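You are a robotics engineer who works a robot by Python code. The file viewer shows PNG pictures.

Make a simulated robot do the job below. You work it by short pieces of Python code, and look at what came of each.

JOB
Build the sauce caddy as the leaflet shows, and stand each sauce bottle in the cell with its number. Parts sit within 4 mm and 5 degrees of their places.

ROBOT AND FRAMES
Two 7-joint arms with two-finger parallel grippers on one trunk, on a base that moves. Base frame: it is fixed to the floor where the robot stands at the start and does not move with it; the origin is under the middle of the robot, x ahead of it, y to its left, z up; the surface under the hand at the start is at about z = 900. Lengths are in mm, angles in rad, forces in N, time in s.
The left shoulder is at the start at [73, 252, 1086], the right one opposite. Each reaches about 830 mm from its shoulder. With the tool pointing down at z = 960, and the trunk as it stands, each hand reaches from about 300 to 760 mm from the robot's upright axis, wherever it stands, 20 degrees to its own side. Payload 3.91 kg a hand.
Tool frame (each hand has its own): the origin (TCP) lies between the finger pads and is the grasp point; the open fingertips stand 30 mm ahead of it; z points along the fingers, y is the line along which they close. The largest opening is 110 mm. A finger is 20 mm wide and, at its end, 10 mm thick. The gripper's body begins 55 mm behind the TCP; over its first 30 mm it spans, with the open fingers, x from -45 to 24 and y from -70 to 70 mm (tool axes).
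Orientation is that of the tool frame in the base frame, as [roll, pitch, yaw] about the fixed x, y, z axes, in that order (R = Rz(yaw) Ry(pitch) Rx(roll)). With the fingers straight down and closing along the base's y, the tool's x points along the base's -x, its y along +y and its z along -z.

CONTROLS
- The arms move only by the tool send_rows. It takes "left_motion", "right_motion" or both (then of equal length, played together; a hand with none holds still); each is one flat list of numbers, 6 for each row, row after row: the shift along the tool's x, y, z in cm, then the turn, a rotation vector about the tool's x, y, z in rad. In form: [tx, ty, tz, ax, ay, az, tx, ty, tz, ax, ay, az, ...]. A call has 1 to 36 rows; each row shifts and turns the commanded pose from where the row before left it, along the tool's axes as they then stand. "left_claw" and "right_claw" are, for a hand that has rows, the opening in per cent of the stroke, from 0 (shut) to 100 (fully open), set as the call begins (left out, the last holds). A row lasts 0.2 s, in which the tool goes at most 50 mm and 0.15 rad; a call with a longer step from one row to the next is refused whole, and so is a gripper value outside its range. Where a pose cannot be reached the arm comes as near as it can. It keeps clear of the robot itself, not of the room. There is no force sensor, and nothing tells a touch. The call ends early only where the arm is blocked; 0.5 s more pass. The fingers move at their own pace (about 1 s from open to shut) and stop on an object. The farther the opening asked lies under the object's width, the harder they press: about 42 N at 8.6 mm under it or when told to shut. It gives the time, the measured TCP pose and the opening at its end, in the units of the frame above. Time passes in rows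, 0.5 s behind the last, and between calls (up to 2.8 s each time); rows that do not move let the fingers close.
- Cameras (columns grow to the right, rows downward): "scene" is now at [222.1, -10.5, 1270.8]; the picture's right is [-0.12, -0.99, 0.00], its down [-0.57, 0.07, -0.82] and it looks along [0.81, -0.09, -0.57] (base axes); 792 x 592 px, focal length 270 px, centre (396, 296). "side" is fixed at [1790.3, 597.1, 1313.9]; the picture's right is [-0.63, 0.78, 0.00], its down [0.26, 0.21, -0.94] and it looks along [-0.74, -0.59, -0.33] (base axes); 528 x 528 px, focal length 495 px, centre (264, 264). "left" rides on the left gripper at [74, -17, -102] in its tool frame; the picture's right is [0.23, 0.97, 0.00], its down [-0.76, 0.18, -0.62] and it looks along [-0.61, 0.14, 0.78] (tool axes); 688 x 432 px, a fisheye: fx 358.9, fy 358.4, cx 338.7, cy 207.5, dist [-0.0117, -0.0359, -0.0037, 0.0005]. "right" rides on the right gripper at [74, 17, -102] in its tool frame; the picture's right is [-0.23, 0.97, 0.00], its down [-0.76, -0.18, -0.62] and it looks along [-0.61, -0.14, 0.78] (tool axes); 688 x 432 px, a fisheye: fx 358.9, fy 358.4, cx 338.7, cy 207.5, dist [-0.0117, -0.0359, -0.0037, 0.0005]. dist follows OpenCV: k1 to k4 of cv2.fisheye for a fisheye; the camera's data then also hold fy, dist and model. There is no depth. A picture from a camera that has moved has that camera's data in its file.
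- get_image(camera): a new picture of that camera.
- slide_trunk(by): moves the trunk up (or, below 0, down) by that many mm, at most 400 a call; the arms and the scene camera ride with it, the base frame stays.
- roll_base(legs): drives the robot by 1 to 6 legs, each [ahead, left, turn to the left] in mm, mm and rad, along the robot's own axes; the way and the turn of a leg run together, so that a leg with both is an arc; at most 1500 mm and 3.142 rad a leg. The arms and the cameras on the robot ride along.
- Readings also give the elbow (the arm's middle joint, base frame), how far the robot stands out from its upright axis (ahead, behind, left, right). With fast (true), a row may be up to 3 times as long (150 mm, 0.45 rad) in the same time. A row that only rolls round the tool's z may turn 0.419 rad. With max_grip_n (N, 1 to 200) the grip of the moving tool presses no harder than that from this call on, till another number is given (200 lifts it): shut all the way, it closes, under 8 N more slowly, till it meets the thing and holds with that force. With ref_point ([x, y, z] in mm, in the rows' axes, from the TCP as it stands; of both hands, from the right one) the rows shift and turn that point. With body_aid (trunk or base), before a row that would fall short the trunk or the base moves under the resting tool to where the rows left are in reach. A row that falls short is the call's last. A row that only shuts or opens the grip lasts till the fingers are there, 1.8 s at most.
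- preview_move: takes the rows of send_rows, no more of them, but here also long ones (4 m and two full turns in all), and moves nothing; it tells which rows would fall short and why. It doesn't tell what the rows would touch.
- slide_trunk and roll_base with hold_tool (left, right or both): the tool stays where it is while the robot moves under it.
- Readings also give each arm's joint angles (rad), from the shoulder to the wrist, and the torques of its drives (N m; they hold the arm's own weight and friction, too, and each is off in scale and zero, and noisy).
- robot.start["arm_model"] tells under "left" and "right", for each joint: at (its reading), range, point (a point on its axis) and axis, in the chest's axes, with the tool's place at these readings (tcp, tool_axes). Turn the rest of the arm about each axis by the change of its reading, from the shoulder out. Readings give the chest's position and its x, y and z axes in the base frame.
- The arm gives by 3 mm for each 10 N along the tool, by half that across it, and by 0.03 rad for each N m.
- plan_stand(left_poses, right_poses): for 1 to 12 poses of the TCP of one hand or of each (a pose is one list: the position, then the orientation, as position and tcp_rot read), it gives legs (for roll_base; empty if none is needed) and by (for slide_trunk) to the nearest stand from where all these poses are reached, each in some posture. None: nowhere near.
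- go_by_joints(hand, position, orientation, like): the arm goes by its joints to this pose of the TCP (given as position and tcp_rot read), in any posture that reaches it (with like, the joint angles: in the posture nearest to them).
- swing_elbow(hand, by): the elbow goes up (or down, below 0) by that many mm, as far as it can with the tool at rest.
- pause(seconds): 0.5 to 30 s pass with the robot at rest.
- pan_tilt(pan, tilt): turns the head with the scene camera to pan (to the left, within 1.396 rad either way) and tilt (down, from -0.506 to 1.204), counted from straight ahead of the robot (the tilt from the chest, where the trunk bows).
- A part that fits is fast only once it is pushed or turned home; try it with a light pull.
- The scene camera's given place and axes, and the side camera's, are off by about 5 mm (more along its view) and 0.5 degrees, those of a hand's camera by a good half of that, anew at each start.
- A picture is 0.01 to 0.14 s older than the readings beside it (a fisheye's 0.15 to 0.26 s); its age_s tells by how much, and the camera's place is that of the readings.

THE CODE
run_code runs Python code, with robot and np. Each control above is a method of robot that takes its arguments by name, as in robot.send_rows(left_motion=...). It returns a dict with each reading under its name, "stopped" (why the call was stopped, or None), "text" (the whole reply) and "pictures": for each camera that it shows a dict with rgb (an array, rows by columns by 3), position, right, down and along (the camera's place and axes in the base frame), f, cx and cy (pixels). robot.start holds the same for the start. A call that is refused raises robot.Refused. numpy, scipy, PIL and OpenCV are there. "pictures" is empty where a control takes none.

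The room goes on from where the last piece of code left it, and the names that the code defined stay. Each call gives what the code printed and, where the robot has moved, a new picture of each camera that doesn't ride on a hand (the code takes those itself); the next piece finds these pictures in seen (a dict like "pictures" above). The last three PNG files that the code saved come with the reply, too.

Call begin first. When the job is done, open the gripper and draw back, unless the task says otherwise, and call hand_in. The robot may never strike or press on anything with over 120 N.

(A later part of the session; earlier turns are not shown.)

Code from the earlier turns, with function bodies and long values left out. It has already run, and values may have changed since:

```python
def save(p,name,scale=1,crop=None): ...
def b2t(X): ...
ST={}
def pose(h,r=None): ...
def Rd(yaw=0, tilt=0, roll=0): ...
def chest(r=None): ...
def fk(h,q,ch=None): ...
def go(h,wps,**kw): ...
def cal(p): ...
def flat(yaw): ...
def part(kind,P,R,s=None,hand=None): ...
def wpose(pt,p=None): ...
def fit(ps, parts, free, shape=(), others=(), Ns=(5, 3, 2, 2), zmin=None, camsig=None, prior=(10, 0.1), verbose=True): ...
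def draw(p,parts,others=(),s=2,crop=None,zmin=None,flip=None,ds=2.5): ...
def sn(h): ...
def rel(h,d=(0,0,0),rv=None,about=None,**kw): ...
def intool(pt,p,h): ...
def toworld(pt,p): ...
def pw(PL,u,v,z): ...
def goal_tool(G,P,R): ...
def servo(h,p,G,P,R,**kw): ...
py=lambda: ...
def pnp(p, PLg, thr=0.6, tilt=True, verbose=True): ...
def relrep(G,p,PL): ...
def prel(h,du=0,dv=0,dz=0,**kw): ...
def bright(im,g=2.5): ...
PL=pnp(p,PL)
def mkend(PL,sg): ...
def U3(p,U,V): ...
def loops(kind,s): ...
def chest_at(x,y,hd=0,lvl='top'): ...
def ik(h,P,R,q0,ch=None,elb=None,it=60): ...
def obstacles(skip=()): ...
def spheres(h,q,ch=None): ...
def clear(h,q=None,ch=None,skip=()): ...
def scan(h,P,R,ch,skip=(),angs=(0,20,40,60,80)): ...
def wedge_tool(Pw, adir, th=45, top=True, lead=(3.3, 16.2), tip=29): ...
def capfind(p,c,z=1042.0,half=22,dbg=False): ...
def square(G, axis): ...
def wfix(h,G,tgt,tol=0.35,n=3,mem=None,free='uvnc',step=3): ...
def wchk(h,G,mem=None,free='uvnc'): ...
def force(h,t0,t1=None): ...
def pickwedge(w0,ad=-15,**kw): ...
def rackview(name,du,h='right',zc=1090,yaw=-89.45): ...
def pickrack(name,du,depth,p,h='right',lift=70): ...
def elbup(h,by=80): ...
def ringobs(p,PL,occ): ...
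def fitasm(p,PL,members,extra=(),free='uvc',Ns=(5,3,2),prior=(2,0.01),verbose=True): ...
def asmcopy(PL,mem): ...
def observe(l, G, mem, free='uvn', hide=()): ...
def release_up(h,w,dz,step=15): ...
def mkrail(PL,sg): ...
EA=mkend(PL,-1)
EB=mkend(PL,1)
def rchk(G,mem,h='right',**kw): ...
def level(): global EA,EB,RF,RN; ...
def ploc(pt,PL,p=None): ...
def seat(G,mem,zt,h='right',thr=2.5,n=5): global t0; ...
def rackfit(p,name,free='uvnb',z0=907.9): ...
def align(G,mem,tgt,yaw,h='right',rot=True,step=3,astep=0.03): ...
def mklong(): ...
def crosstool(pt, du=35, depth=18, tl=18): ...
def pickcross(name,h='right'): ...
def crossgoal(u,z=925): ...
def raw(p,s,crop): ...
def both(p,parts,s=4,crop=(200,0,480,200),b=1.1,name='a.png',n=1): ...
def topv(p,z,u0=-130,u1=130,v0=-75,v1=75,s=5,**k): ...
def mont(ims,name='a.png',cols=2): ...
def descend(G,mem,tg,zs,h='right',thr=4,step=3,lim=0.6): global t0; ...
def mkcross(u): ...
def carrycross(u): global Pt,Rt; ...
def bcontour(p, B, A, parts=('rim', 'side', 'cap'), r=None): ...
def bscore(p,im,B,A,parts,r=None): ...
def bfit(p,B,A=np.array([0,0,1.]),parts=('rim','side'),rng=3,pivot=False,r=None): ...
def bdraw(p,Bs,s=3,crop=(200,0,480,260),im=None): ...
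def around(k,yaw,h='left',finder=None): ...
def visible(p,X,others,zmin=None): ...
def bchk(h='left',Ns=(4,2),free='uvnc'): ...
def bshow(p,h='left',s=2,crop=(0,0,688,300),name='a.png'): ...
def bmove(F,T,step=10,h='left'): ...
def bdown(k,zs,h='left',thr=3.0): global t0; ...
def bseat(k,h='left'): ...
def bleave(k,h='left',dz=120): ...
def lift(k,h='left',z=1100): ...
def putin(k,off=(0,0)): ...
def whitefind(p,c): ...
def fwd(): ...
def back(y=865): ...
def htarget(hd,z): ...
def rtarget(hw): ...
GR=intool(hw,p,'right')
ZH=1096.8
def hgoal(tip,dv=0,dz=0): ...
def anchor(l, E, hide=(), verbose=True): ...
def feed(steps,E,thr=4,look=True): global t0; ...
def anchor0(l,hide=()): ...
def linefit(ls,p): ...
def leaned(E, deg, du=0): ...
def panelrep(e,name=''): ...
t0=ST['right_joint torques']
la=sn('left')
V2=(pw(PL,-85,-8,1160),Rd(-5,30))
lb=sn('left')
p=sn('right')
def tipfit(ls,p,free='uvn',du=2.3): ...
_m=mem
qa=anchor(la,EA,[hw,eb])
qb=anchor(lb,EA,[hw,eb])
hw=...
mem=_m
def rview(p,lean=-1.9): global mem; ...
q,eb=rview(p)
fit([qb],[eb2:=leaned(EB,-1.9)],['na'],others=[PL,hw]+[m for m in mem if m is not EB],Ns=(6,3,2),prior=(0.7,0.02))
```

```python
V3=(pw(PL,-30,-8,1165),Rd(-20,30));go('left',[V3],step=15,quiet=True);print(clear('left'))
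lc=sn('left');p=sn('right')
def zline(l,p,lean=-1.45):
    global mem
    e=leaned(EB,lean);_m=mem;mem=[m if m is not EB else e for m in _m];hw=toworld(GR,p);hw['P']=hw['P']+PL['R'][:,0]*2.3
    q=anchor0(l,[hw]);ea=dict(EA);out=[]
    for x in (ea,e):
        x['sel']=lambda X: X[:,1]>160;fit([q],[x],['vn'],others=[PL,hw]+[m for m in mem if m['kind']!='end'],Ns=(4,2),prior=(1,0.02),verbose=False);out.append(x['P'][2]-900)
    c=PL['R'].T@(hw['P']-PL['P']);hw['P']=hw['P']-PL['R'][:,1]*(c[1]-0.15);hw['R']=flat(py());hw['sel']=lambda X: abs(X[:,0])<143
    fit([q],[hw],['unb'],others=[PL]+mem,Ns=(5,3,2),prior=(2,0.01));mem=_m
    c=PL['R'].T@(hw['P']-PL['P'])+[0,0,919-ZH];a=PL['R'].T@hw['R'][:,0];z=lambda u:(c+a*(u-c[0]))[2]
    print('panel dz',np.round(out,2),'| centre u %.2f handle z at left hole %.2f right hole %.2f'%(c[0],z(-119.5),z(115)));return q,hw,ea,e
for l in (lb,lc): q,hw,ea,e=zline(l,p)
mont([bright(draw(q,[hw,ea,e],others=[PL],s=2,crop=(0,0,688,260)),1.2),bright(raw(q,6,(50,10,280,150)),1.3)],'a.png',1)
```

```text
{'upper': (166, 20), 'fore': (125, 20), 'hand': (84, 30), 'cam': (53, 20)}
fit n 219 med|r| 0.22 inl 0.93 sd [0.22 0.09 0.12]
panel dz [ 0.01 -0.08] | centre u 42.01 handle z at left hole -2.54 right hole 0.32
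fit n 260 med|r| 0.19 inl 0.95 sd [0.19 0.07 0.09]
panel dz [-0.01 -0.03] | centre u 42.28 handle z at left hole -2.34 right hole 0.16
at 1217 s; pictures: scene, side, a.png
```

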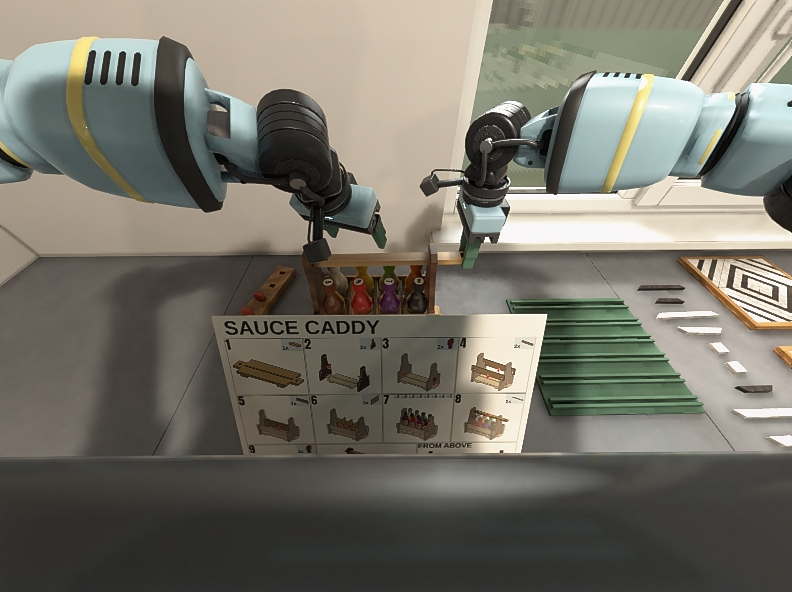

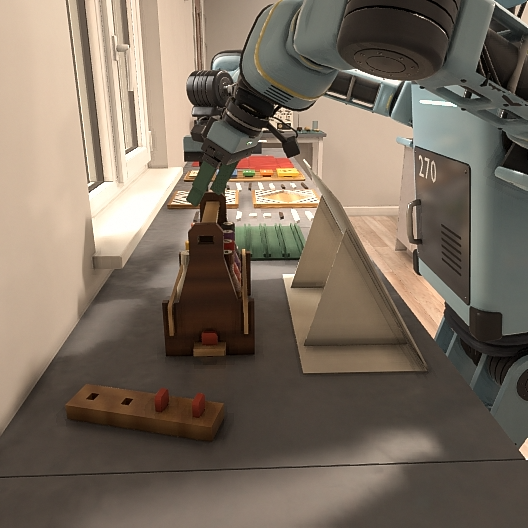

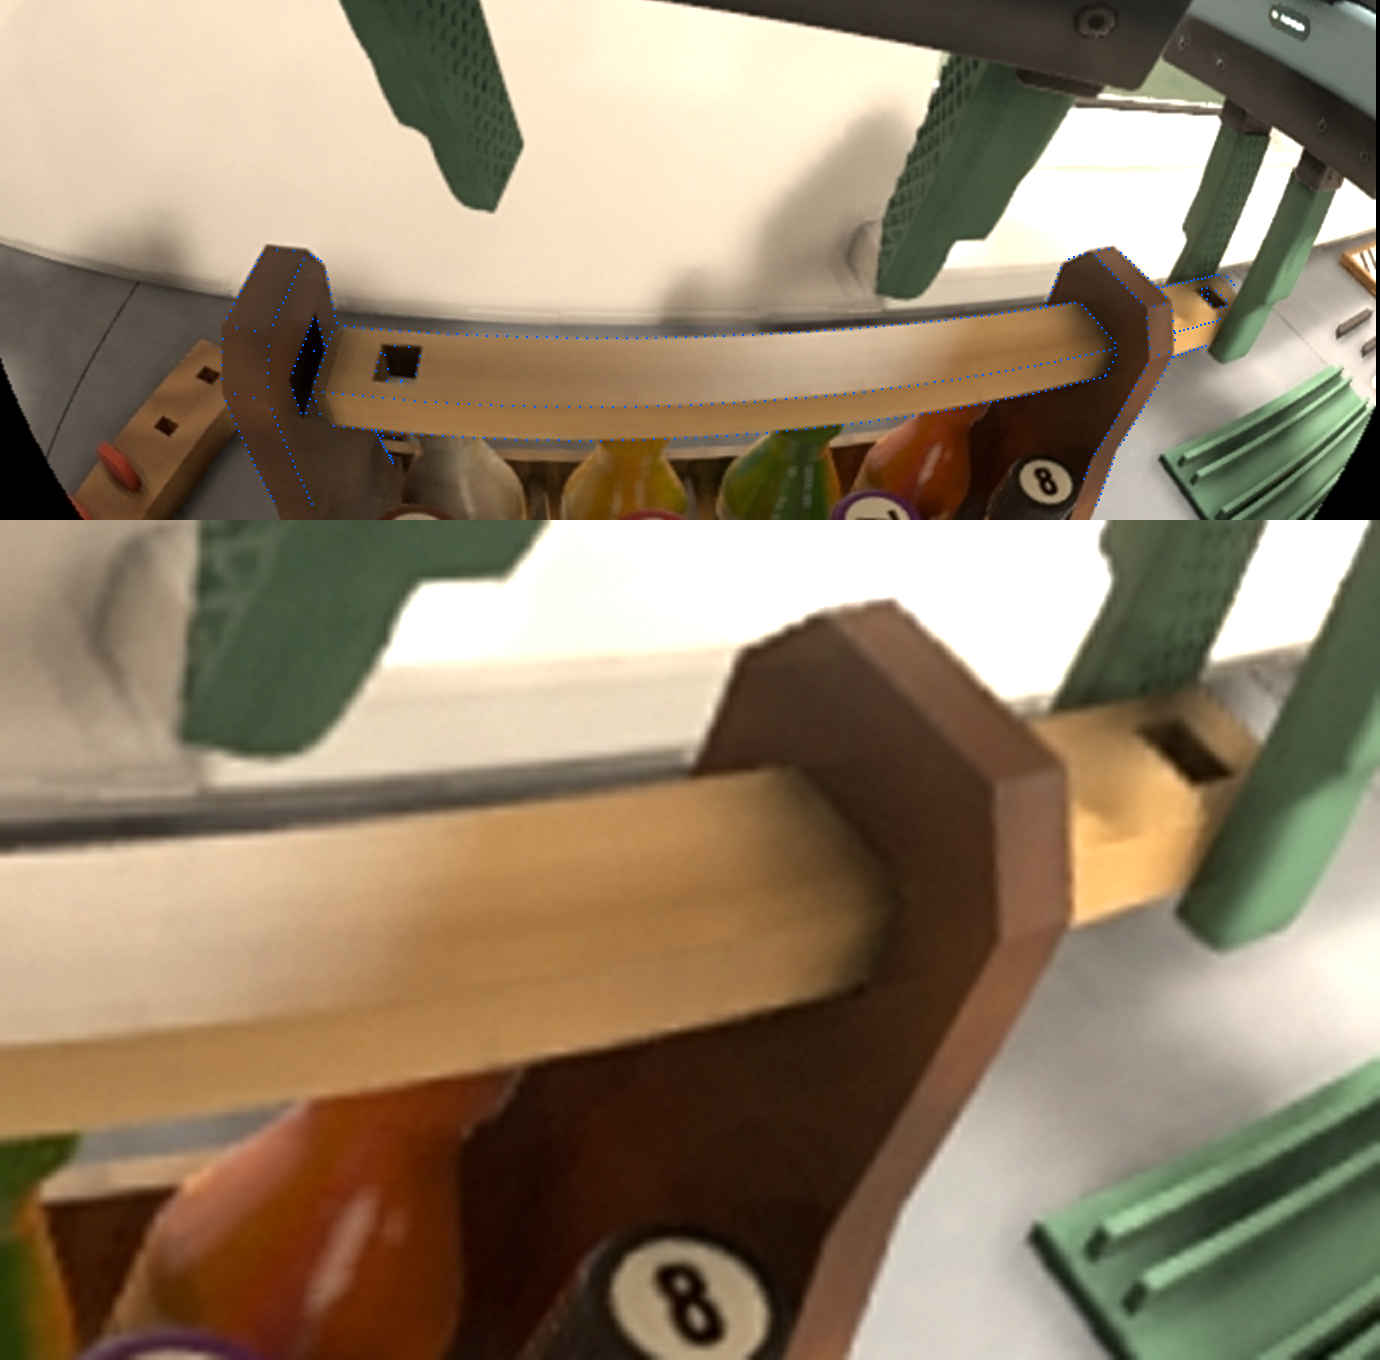

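```python
t0=ST['right_joint torques']
rel('right',[0,0,-0.6],rv=PL['R'][:,1]*0.55,about=pw(PL,115,0,ZH),step=1,astep=0.005,quiet=True);print('dF',force('right',t0))
lc=sn('left');p=sn('right');q,hw,ea,e=zline(lc,p);panelrep(e,'right top only')
q2,eb=rview(p,-1.0)
save(bright(draw(q,[hw,ea,e],others=[PL],s=2,crop=(0,0,688,260)),1.2),'a.png')
```

```text
dF [-0.3  0.2  2.8]
fit n 264 med|r| 0.19 inl 0.96 sd [0.2  0.07 0.09]
panel dz [ 0.06 -0.01] | centre u 42.20 handle z at left hole 0.49 right hole 0.22
right top only foot [119.55  -0.   -19.01] hole [114.57  -0.   177.73] lean -1.45
fit n 41 med|r| 0.12 inl 0.95 sd [0.29 0.59 0.39 0.19]
right foot [117.35   0.36 -19.12] hole [114.06   0.36 177.66] lean -0.96
handle centre [42.    0.4   1.18] axis [ 1.    0.   -0.02] at hole [119.49   0.63  -0.06] cam shift [-0.39 -2.44 -0.79]
at 1219 s; pictures: scene, side, a.png
```

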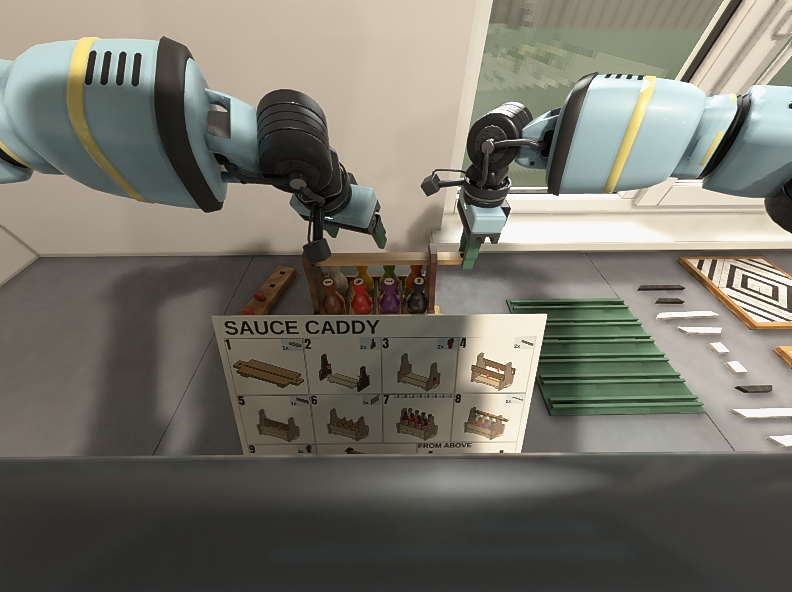

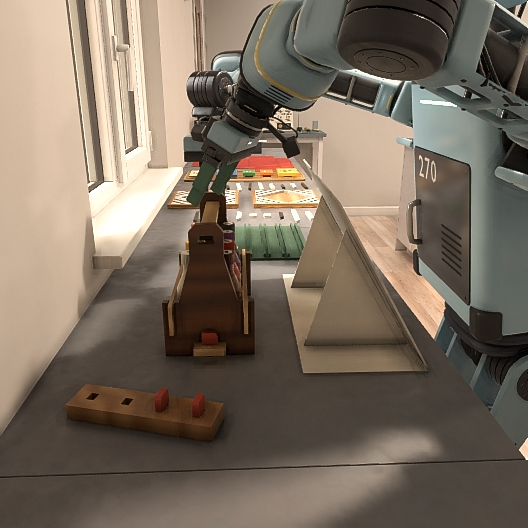

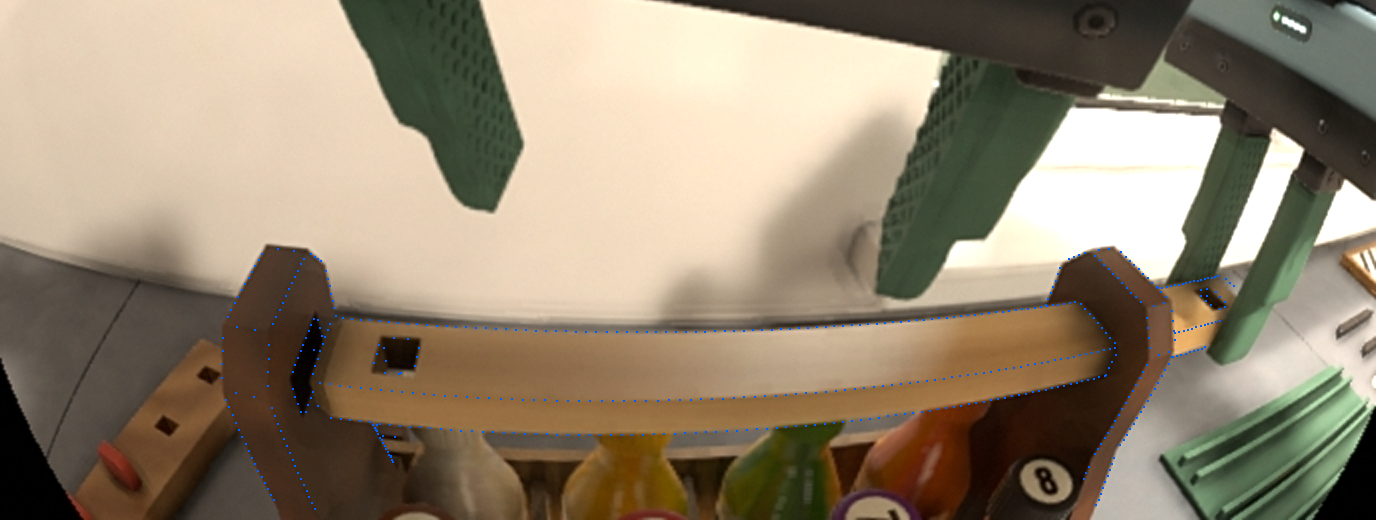

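```python
t0=ST['right_joint torques']
prel('right',0,-0.2,-0.8,step=1,quiet=True);print('dF',force('right',t0))
lc=sn('left');p=sn('right');q,hw,ea,e=zline(lc,p);panelrep(e,'right top only')
save(bright(draw(q,[hw,ea,e],others=[PL],s=2,crop=(0,0,688,260)),1.2),'a.png')
```

```text
dF [0.2 0.1 2.2]
fit n 269 med|r| 0.2 inl 0.96 sd [0.19 0.07 0.09]
panel dz [ 0.05 -0.05] | centre u 42.27 handle z at left hole 1.07 right hole 0.08
right top only foot [119.56   0.   -19.05] hole [114.58   0.   177.69] lean -1.45
at 1220 s; pictures: scene, side, a.png
```

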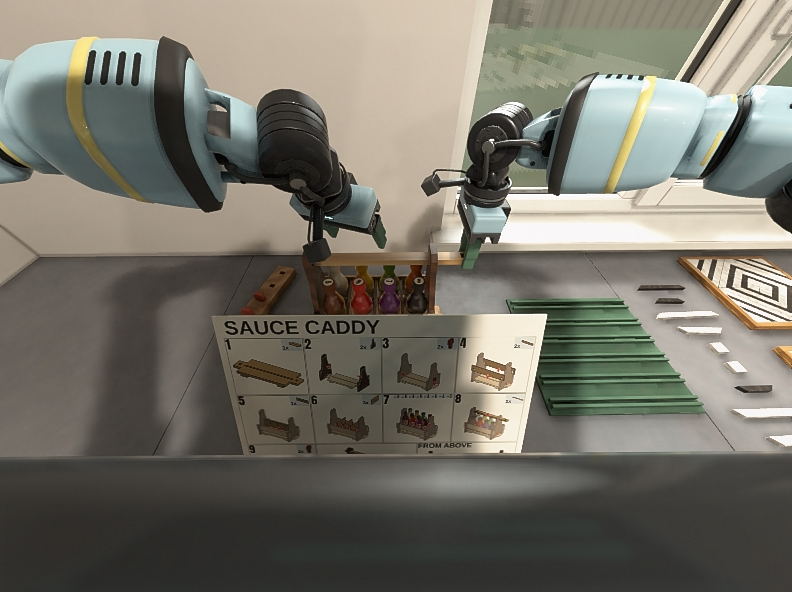

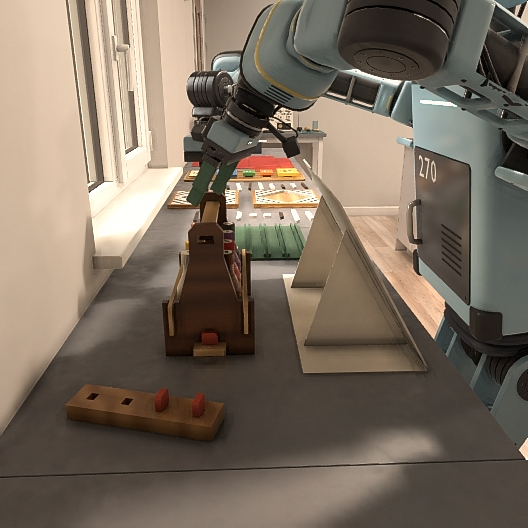

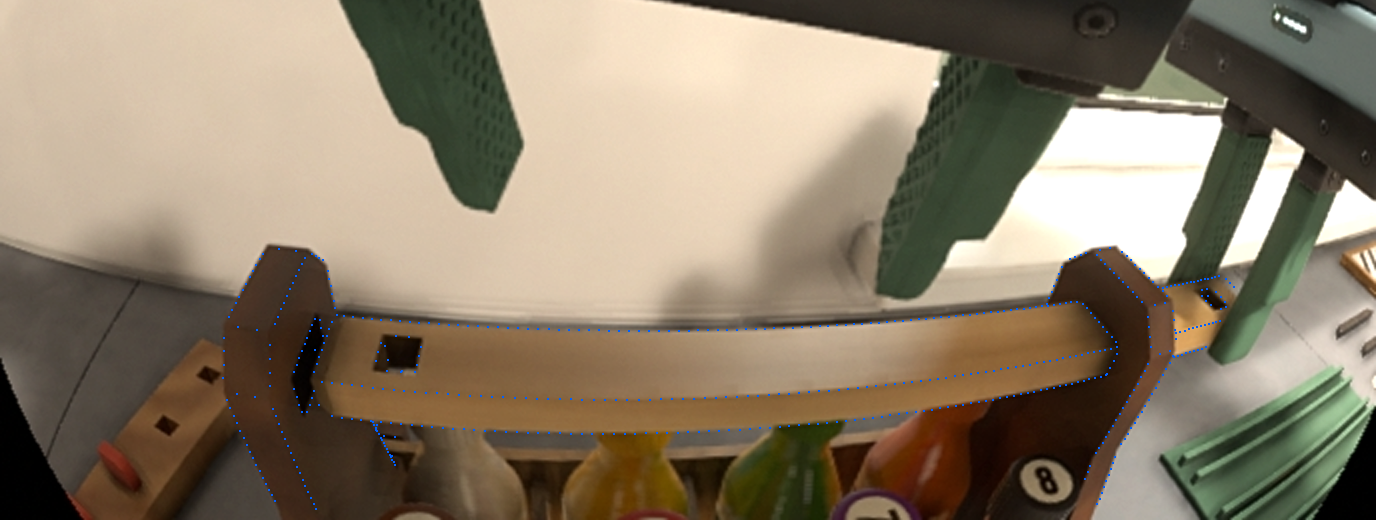

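```python
ref=lc
for i in range(2):
    t0=ST['right_joint torques']
    prel('right',0,0,-0.9,step=1,quiet=True);f=force('right',t0);print('dF',f,pose('right')[0])
    lc=sn('left');p=sn('right');q,hw,ea,e=zline(lc,p);panelrep(e,'right top only')
    if f[2]<1.0: break
mont([bright(raw(x,5,(50,10,330,150)),1.3) for x in (ref,lc)],'a.png',1)
```

```text
dF [-0.3  0.   1.7] [ 790.99  725.76 1115.7 ]
fit n 262 med|r| 0.2 inl 0.95 sd [0.19 0.07 0.09]
panel dz [ 0.11 -0.08] | centre u 42.26 handle z at left hole 1.44 right hole -0.01
right top only foot [119.57  -0.   -19.08] hole [114.59  -0.   177.66] lean -1.45
dF [1.6 0.4 1.3] [ 790.59  727.43 1115.1 ]
fit n 257 med|r| 0.22 inl 0.91 sd [0.19 0.07 0.09]
panel dz [ 0.13 -0.07] | centre u 42.36 handle z at left hole 3.28 right hole -0.15
right top only foot [119.55   0.   -19.07] hole [114.57   0.   177.67] lean -1.45
at 1223 s; pictures: scene, side, a.png
```

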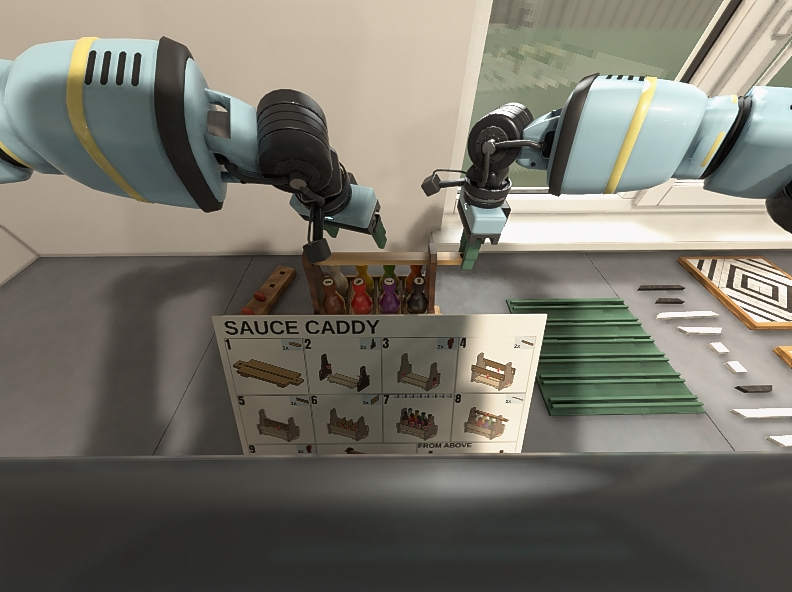

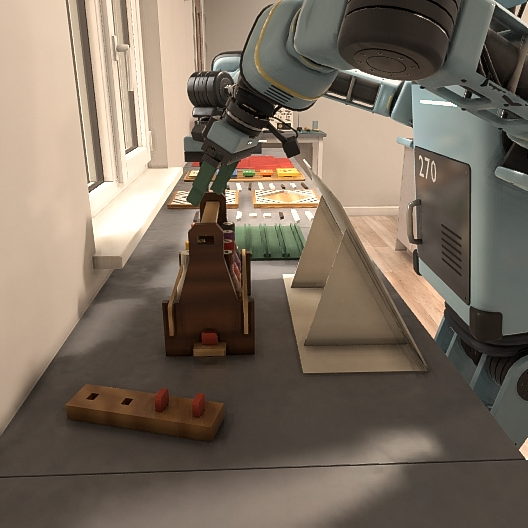

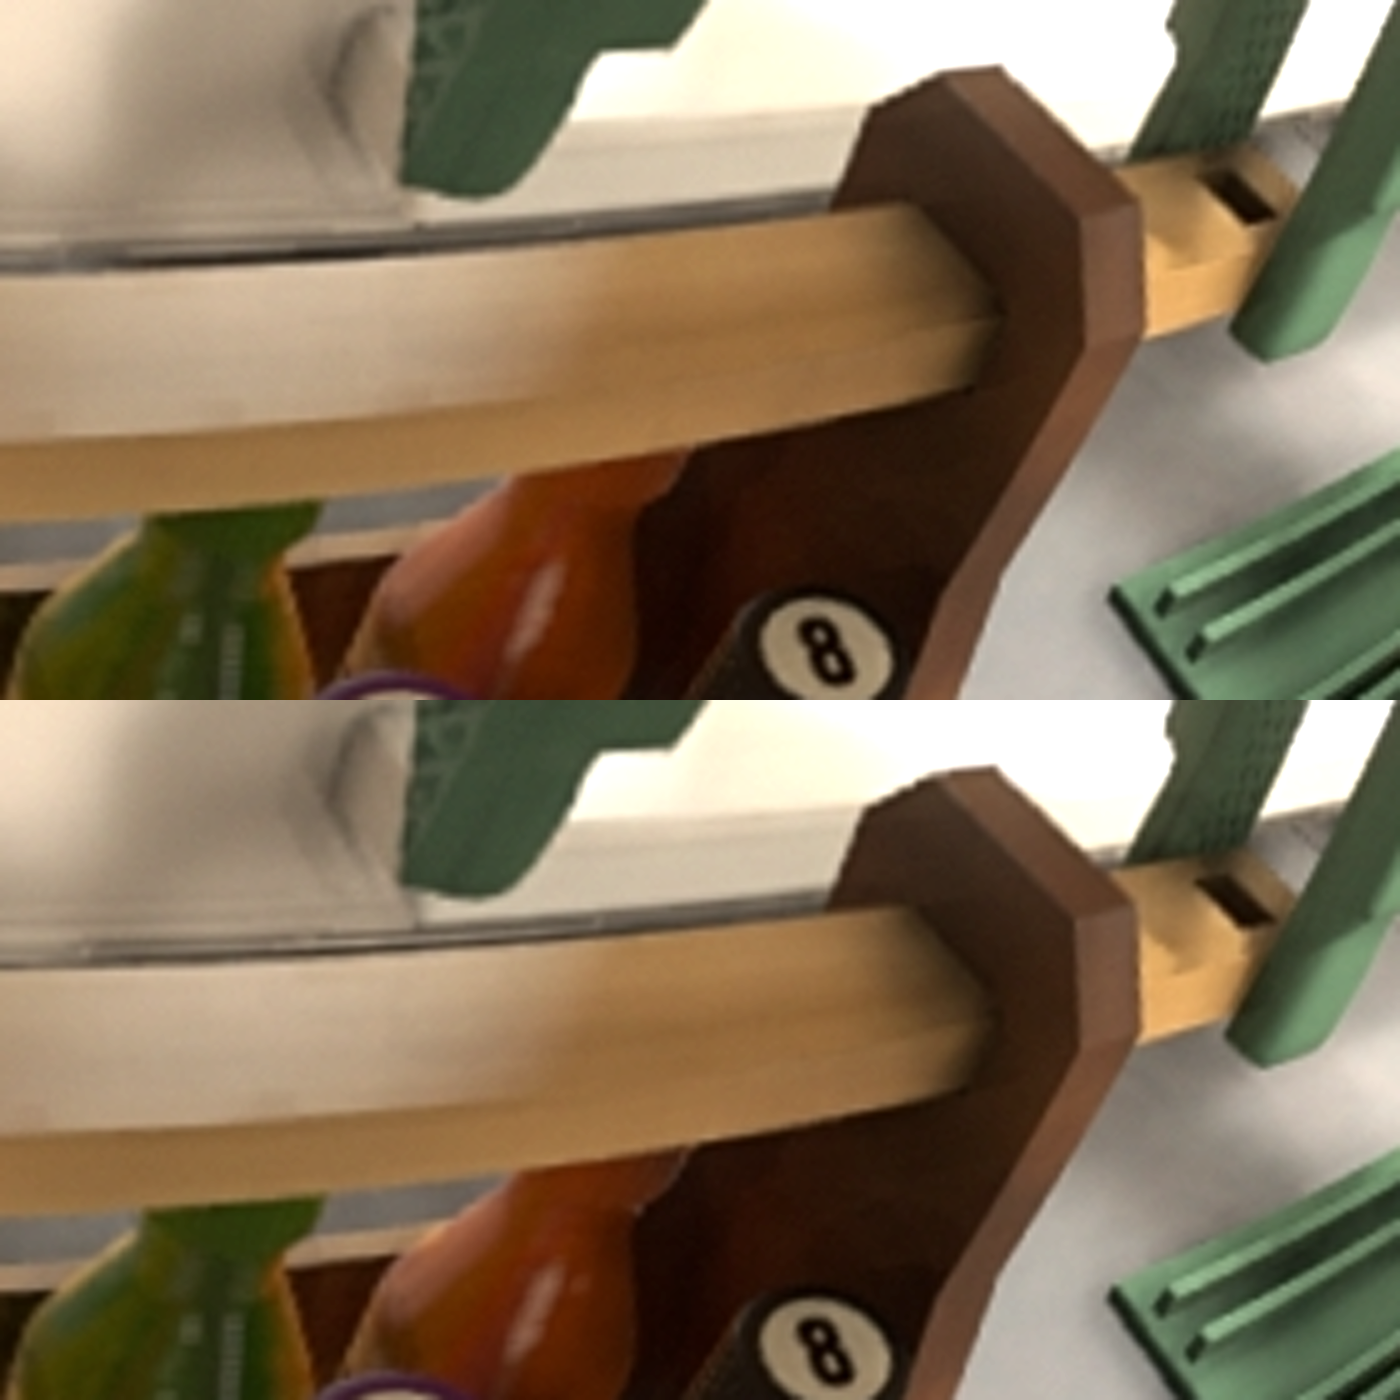

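```python
S_={}
for k,v in list(globals().items()):
    for x in (v if isinstance(v,list) else [v]):
        if isinstance(x,dict) and 'rgb' in x and 'ST' in x: S_[x['ST']['time_s']]=(k,x['ST'])
def reg(st):
    P,R,pts,axs=fk('right',st['right_joint angles'],chest(st));g=np.array([0,0,1.]);A=np.zeros((7,0));cols=[]
    pp=[(3,pts[3]),(4,pts[4]),(5,pts[5]),(7,P),(7,P+100*R[:,0]),(7,P+100*R[:,1]),(7,P-100*R[:,2]),(3,pts[3]+100*axs[3]),(4,pts[4]+100*axs[3])]
    for n,X in pp: cols.append([(np.cross(X-pts[j],g)@axs[j])/1000 if j<n else 0 for j in range(7)])
    return np.c_[np.array(cols).T,np.eye(7)],(P,R,pts,axs)
free=[st for t,(k,st) in S_.items() if t<1170];print(len(free),len(S_))
A=np.vstack([reg(st)[0] for st in free]);b=np.concatenate([st['right_joint torques'] for st in free])
W_=np.tile([1,1,1,1,4,4,4.],len(free));th=np.linalg.lstsq(np.vstack([A*W_[:,None],1e-3*np.eye(A.shape[1])]),np.r_[b*W_,np.zeros(A.shape[1])],rcond=None)[0]
print('rms',np.sqrt(((A@th-b).reshape(-1,7)**2).mean(0)).round(2))
def absF(st,lever=58):
    Am,(P,R,pts,axs)=reg(st);X=P+R[:,2]*20+R[:,0]*lever;J=np.cross(axs,X-pts)/1000;w=np.array([1,1,1,1,4,4,4.]);r=np.array(st['right_joint torques'])-Am@th
    return -np.linalg.lstsq(J*w[:,None],r*w,rcond=None)[0].round(1),r.round(2)
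for t in sorted(S_):
    if t>1140: print(round(t,1),S_[t][0],b2t(S_[t][1]['right_position']).round(1) if 'right_position' in S_[t][1] else '',*absF(S_[t][1]))
print(*absF(ST))
```

```text
50 57
rms [0.64 0.81 0.2  0.49 0.03 0.06 0.03]
1146.2 l0 [ 736.   787.8 1236.6] [0.2 0.  0. ] [ 0.25 -0.82 -0.11 -0.41  0.01  0.08  0.01]
1149.4 l1 [ 736.   787.8 1236.5] [ 0.  -0.5 -0.5] [ 0.42 -0.81  0.36 -0.37  0.02 -0.05  0.02]
1210.1 ls [ 791.   726.3 1116.9] [ 0.2 -0.1 -1.3] [ 1.03 -0.7   0.2  -0.1   0.03 -0.01  0.01]
1214.3 ls [ 790.9  726.5 1116.8] [-0.4 -0.3 -0.5] [ 0.35 -0.21  0.25 -0.23 -0.02 -0.11  0.04]
1216.5 l [ 791.   726.4 1116.8] [ 0.1 -0.4 -0.8] [ 0.62 -0.8   0.33 -0.14  0.04 -0.04  0.01]
1218.6 q2 [ 791.   726.1 1117. ] [0.3 0.2 1.6] [-0.57 -0.31 -0.83  0.38 -0.04  0.15 -0.  ]
1219.8 ref [ 791.   725.5 1115.8] [0.5 0.1 2. ] [-0.63 -0.87 -1.05  0.42 -0.06  0.23 -0.01]
1222.5 lc [ 790.6  727.4 1115. ] [2.2 0.5 4.5] [-2.23 -0.75 -1.94  1.57  0.06  0.59 -0.11]
1223.0 p [ 790.4  727.4 1115. ] [2.  0.5 4.3] [-2.01 -0.84 -2.03  1.44  0.03  0.56 -0.13]
[2.  0.5 4.3] [-2.01 -0.84 -2.03  1.44  0.03  0.56 -0.13]
at 1223 s; pictures: none, as the robot has not moved
```

```python
prel('right',0,0.6,2.0,step=1,quiet=True);print(*absF(ST),pose('right')[0])
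lc=sn('left');p=sn('right');q,hw,ea,e=zline(lc,p)
V1=(pw(PL,-115,-14,1174),Rd(90));go('left',[(pw(PL,-60,-10,1180),Rd(0,25)),(V1[0]+[0,0,8],V1[1]),V1],step=15,quiet=True)
la=sn('left');p=sn('right');hw=toworld(GR,p);_m=mem;mem=[m for m in _m if m is not EB]
qa=anchor(la,EA,[hw,eb]);qb=anchor(lc,EA,[hw,eb])
for ls in ([qa],[qa,qb]): hw,T=tipfit(ls,p)
mont([bright(draw(q,[hw,PL]+mem,s=3,crop=(140,0,640,180)),1.3) for q in (qa,qb)],'a.png',1);mem=_m
```

```text
[0.7 0.5 1.7] [-0.52 -1.07 -0.96  0.13 -0.07  0.34  0.03] [ 790.56  726.79 1115.4 ]
fit n 264 med|r| 0.19 inl 0.98 sd [0.19 0.07 0.09]
panel dz [ 0.01 -0.02] | centre u 42.15 handle z at left hole 0.89 right hole -0.25
asm shift [ 0.02  0.99 -0.37] panel top shift uvz [-0.09 -0.02 -0.2 ] [0.11 0.49 0.24]
asm shift [-3.37 -1.3   2.09] panel top shift uvz [-0.28  0.42 -0.39] [0.43 0.4  0.27]
fit n 53 med|r| 0.24 inl 0.89 sd [0.39 0.1  1.16]
tip u, v, z-ZH [-107.99   -0.      3.43]
fit n 145 med|r| 0.32 inl 0.83 sd [0.16 0.1  0.16]
tip u, v, z-ZH [-108.71   -0.02    1.39]
at 1230 s; pictures: scene, side, a.png
```

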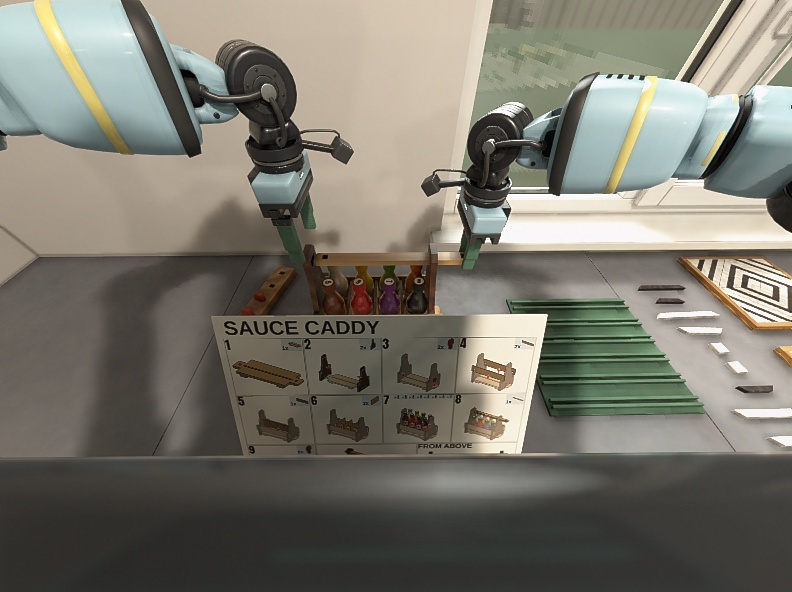

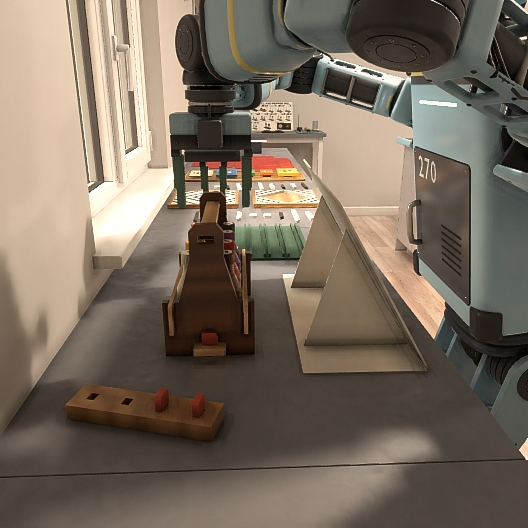

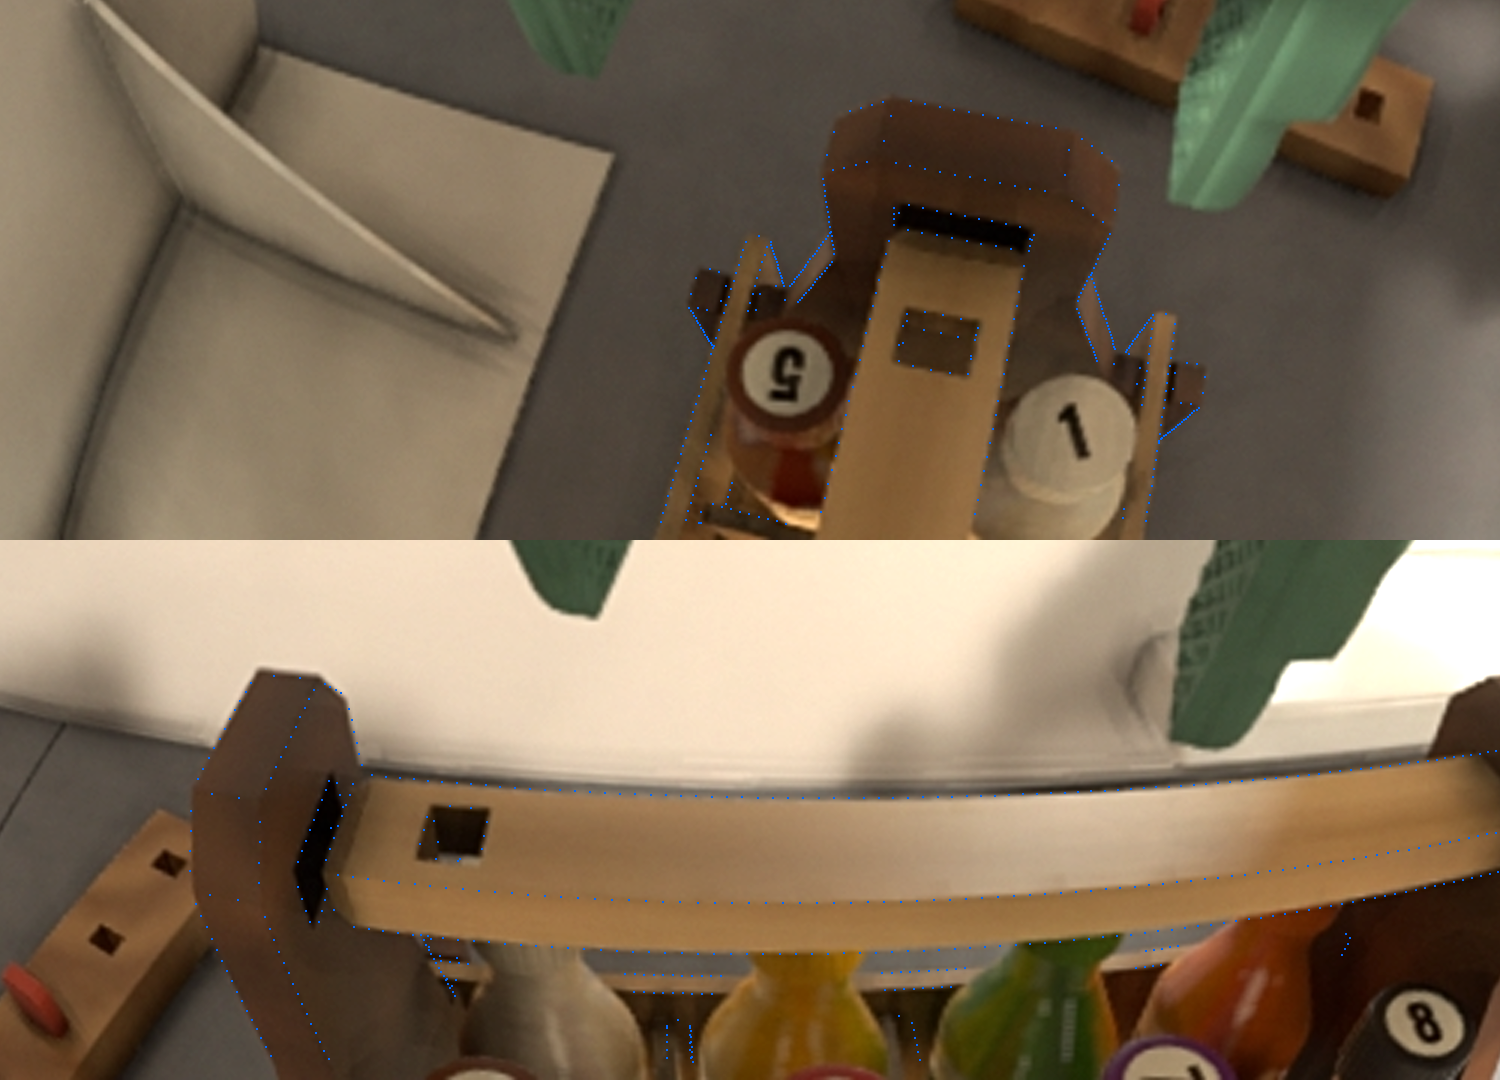

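```python
_m=mem;mem=[m for m in _m if m is not EB]
for d in [(-2,0.2,0.9),(-4,0,0),(-4,0,0),(-5,0,0),(-8,0,0)]:
    prel('right',*d,step=2,quiet=True);f=absF(ST,50)[0];print(d,'F',f)
    p=sn('right');l=sn('left');hw=toworld(GR,p)
    q=anchor(l,EA,[hw,eb]);hw,T=tipfit([q],p,'uv')
    if np.abs(f).max()>4.5: print('STOP');break
save(bright(draw(q,[hw,PL]+mem,s=4,crop=(190,0,490,200)),1.3),'a.png');mem=_m
```

```text
(-2, 0.2, 0.9) F [0.4 0.2 2.5]
asm shift [0.04 1.   0.16] panel top shift uvz [-0.13 -0.   -0.19] [0.12 0.49 0.26]
fit n 55 med|r| 0.23 inl 0.87 sd [0.24 0.09]
tip u, v, z-ZH [-108.72    0.02    3.24]
(-4, 0, 0) F [ 0.1 -1.7  2.8]
asm shift [ 0.08  1.08 -0.18] panel top shift uvz [-0.11 -0.01 -0.25] [0.11 0.49 0.26]
fit n 56 med|r| 0.28 inl 0.8 sd [0.24 0.1 ]
tip u, v, z-ZH [-112.      0.45    3.76]
(-4, 0, 0) F [-0.1 -0.2 -0.3]
asm shift [ 0.01  1.07 -0.41] panel top shift uvz [-0.03 -0.01 -0.06] [0.11 0.49 0.26]
fit n 60 med|r| 0.18 inl 0.95 sd [0.25 0.09]
tip u, v, z-ZH [-116.85    0.31    2.03]
(-5, 0, 0) F [-0.4 -2.1  1.8]
asm shift [0.   1.03 0.01] panel top shift uvz [-0.09 -0.01 -0.21] [0.11 0.49 0.26]
fit n 61 med|r| 0.22 inl 0.85 sd [0.28 0.09]
tip u, v, z-ZH [-121.69    0.52    3.31]
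(-8, 0, 0) F [-2.2 -1.7 -0.2]
asm shift [ 0.08  1.07 -0.21] panel top shift uvz [-0.09 -0.01 -0.16] [0.11 0.49 0.25]
fit n 52 med|r| 0.13 inl 0.94 sd [0.33 0.09]
tip u, v, z-ZH [-132.69    0.01    1.98]
at 1239 s; pictures: scene, side, a.png
```

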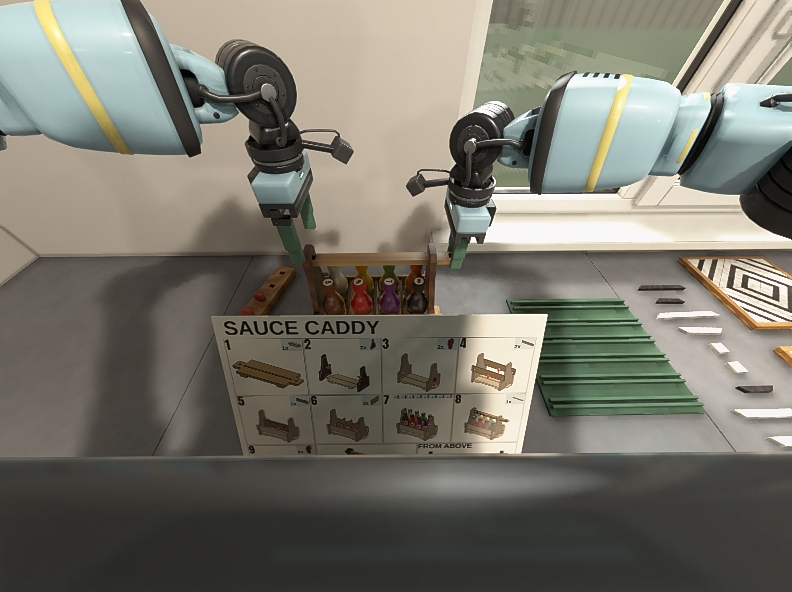

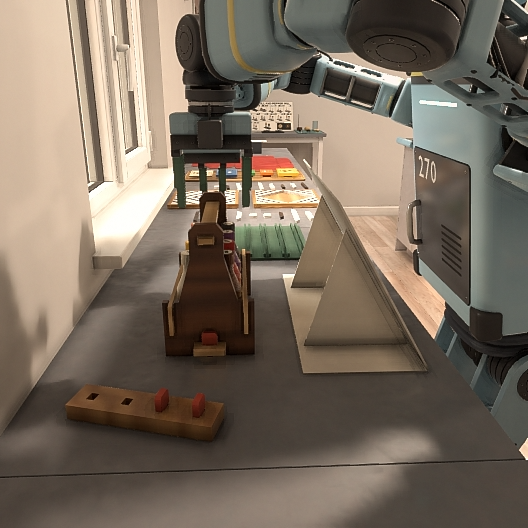

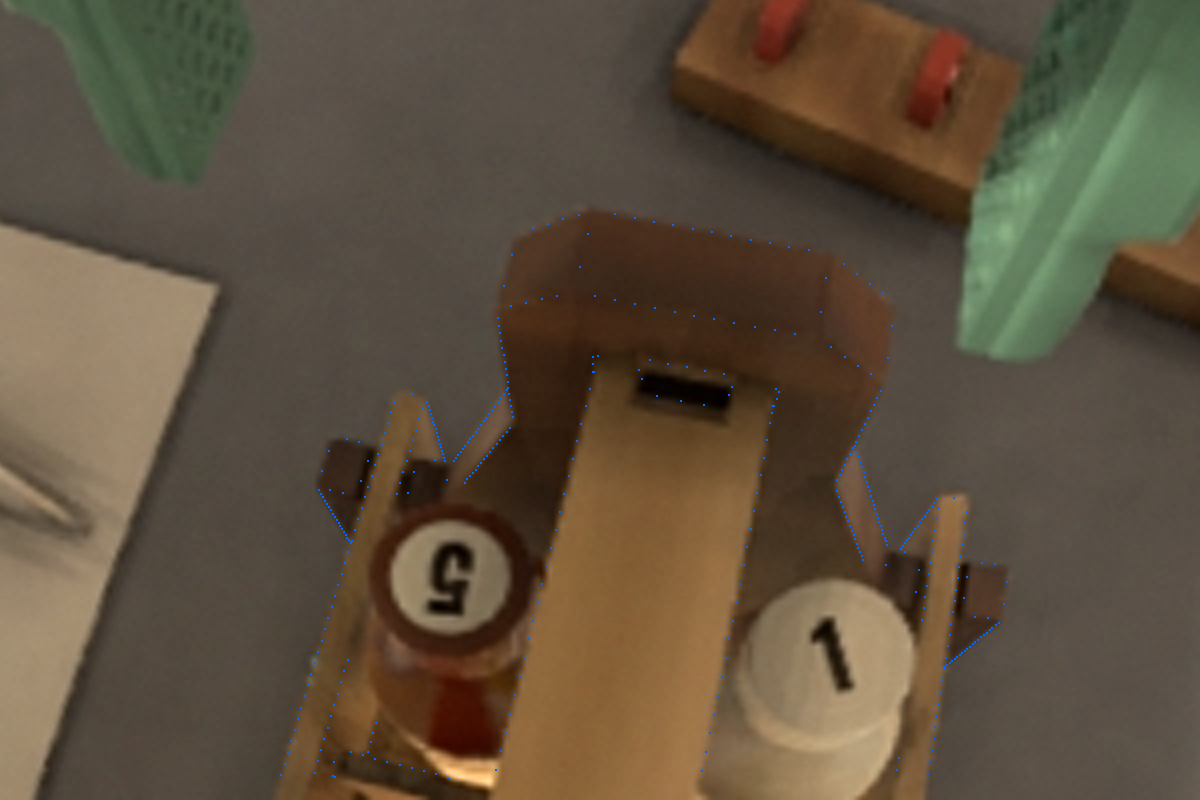

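```python
V3=(pw(PL,-72,-8,1172),Rd(-22,30));go('left',[(V1[0]+[0,0,10],V1[1]),(V3[0]+[0,0,10],V3[1]),V3],step=15,claw=60,quiet=True);print(clear('left'))
LEAN=[0.0,-1.45]
def state(l,hu,lean=None,hide=()):
    # caddy anchored on plate, rails and dividers; panels' lean and handle's place fitted
    global mem
    lean=lean or LEAN;ea=leaned(EA,lean[0]);e=leaned(EB,lean[1]);hw=part('handle',pw(PL,hu,0,ZH-0.5),flat(py()))
    _m=mem;rest=[m for m in _m if m['kind']!='end'];mem=rest+[ea,e];q=anchor0(l,[hw]+list(hide));mem=_m
    for x in (ea,e): fit([q],[x],['a'],others=[PL,hw]+rest+[y for y in (ea,e) if y is not x]+list(hide),Ns=(8,4,2),prior=(1,0.03),verbose=False)
    f=lambda x,z: (PL['R'].T@(x['P']+x['R']@[0,z,0]-PL['P']))[0]
    hw['sel']=lambda X: abs(X[:,0])<143;fit([q],[hw],['un'],others=[PL,ea,e]+rest+list(hide),Ns=(5,3,2),prior=(2,0.01),verbose=False)
    c=PL['R'].T@(hw['P']-PL['P'])+[0,0,919-ZH];LEAN[:]=[np.degrees((f(x,196.8)-f(x,0))/196.8) for x in (ea,e)]
    print('panels at hole height u %.2f %.2f | handle u %.2f z %.2f'%(f(ea,196.8),f(e,196.8),c[0],c[2]));return q,hw,ea,e,c[0]
q,hw,ea,e,hu=state(sn('left'),19.5)
prel('right',-12,-0.4,0,step=2,quiet=True);print(absF(ST,30)[0])
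q,hw,ea,e,hu=state(sn('left'),hu-12)
save(bright(draw(q,[hw,ea,e,PL]+[m for m in mem if m['kind']!='end'],s=2,crop=(0,0,688,260)),1.2),'a.png')
save(bright(raw(sn('right'),3,(150,0,530,260)),1.2),'b.png')
```

```text
{'upper': (182, 20), 'fore': (127, 20), 'hand': (84, 30), 'cam': (58, 20)}
panels at hole height u -119.50 114.52 | handle u 19.41 z 0.43
[-1.1 -1.  -0.6]
panels at hole height u -119.50 114.54 | handle u 7.34 z 0.54
at 1246 s; pictures: scene, side, a.png, b.png
```

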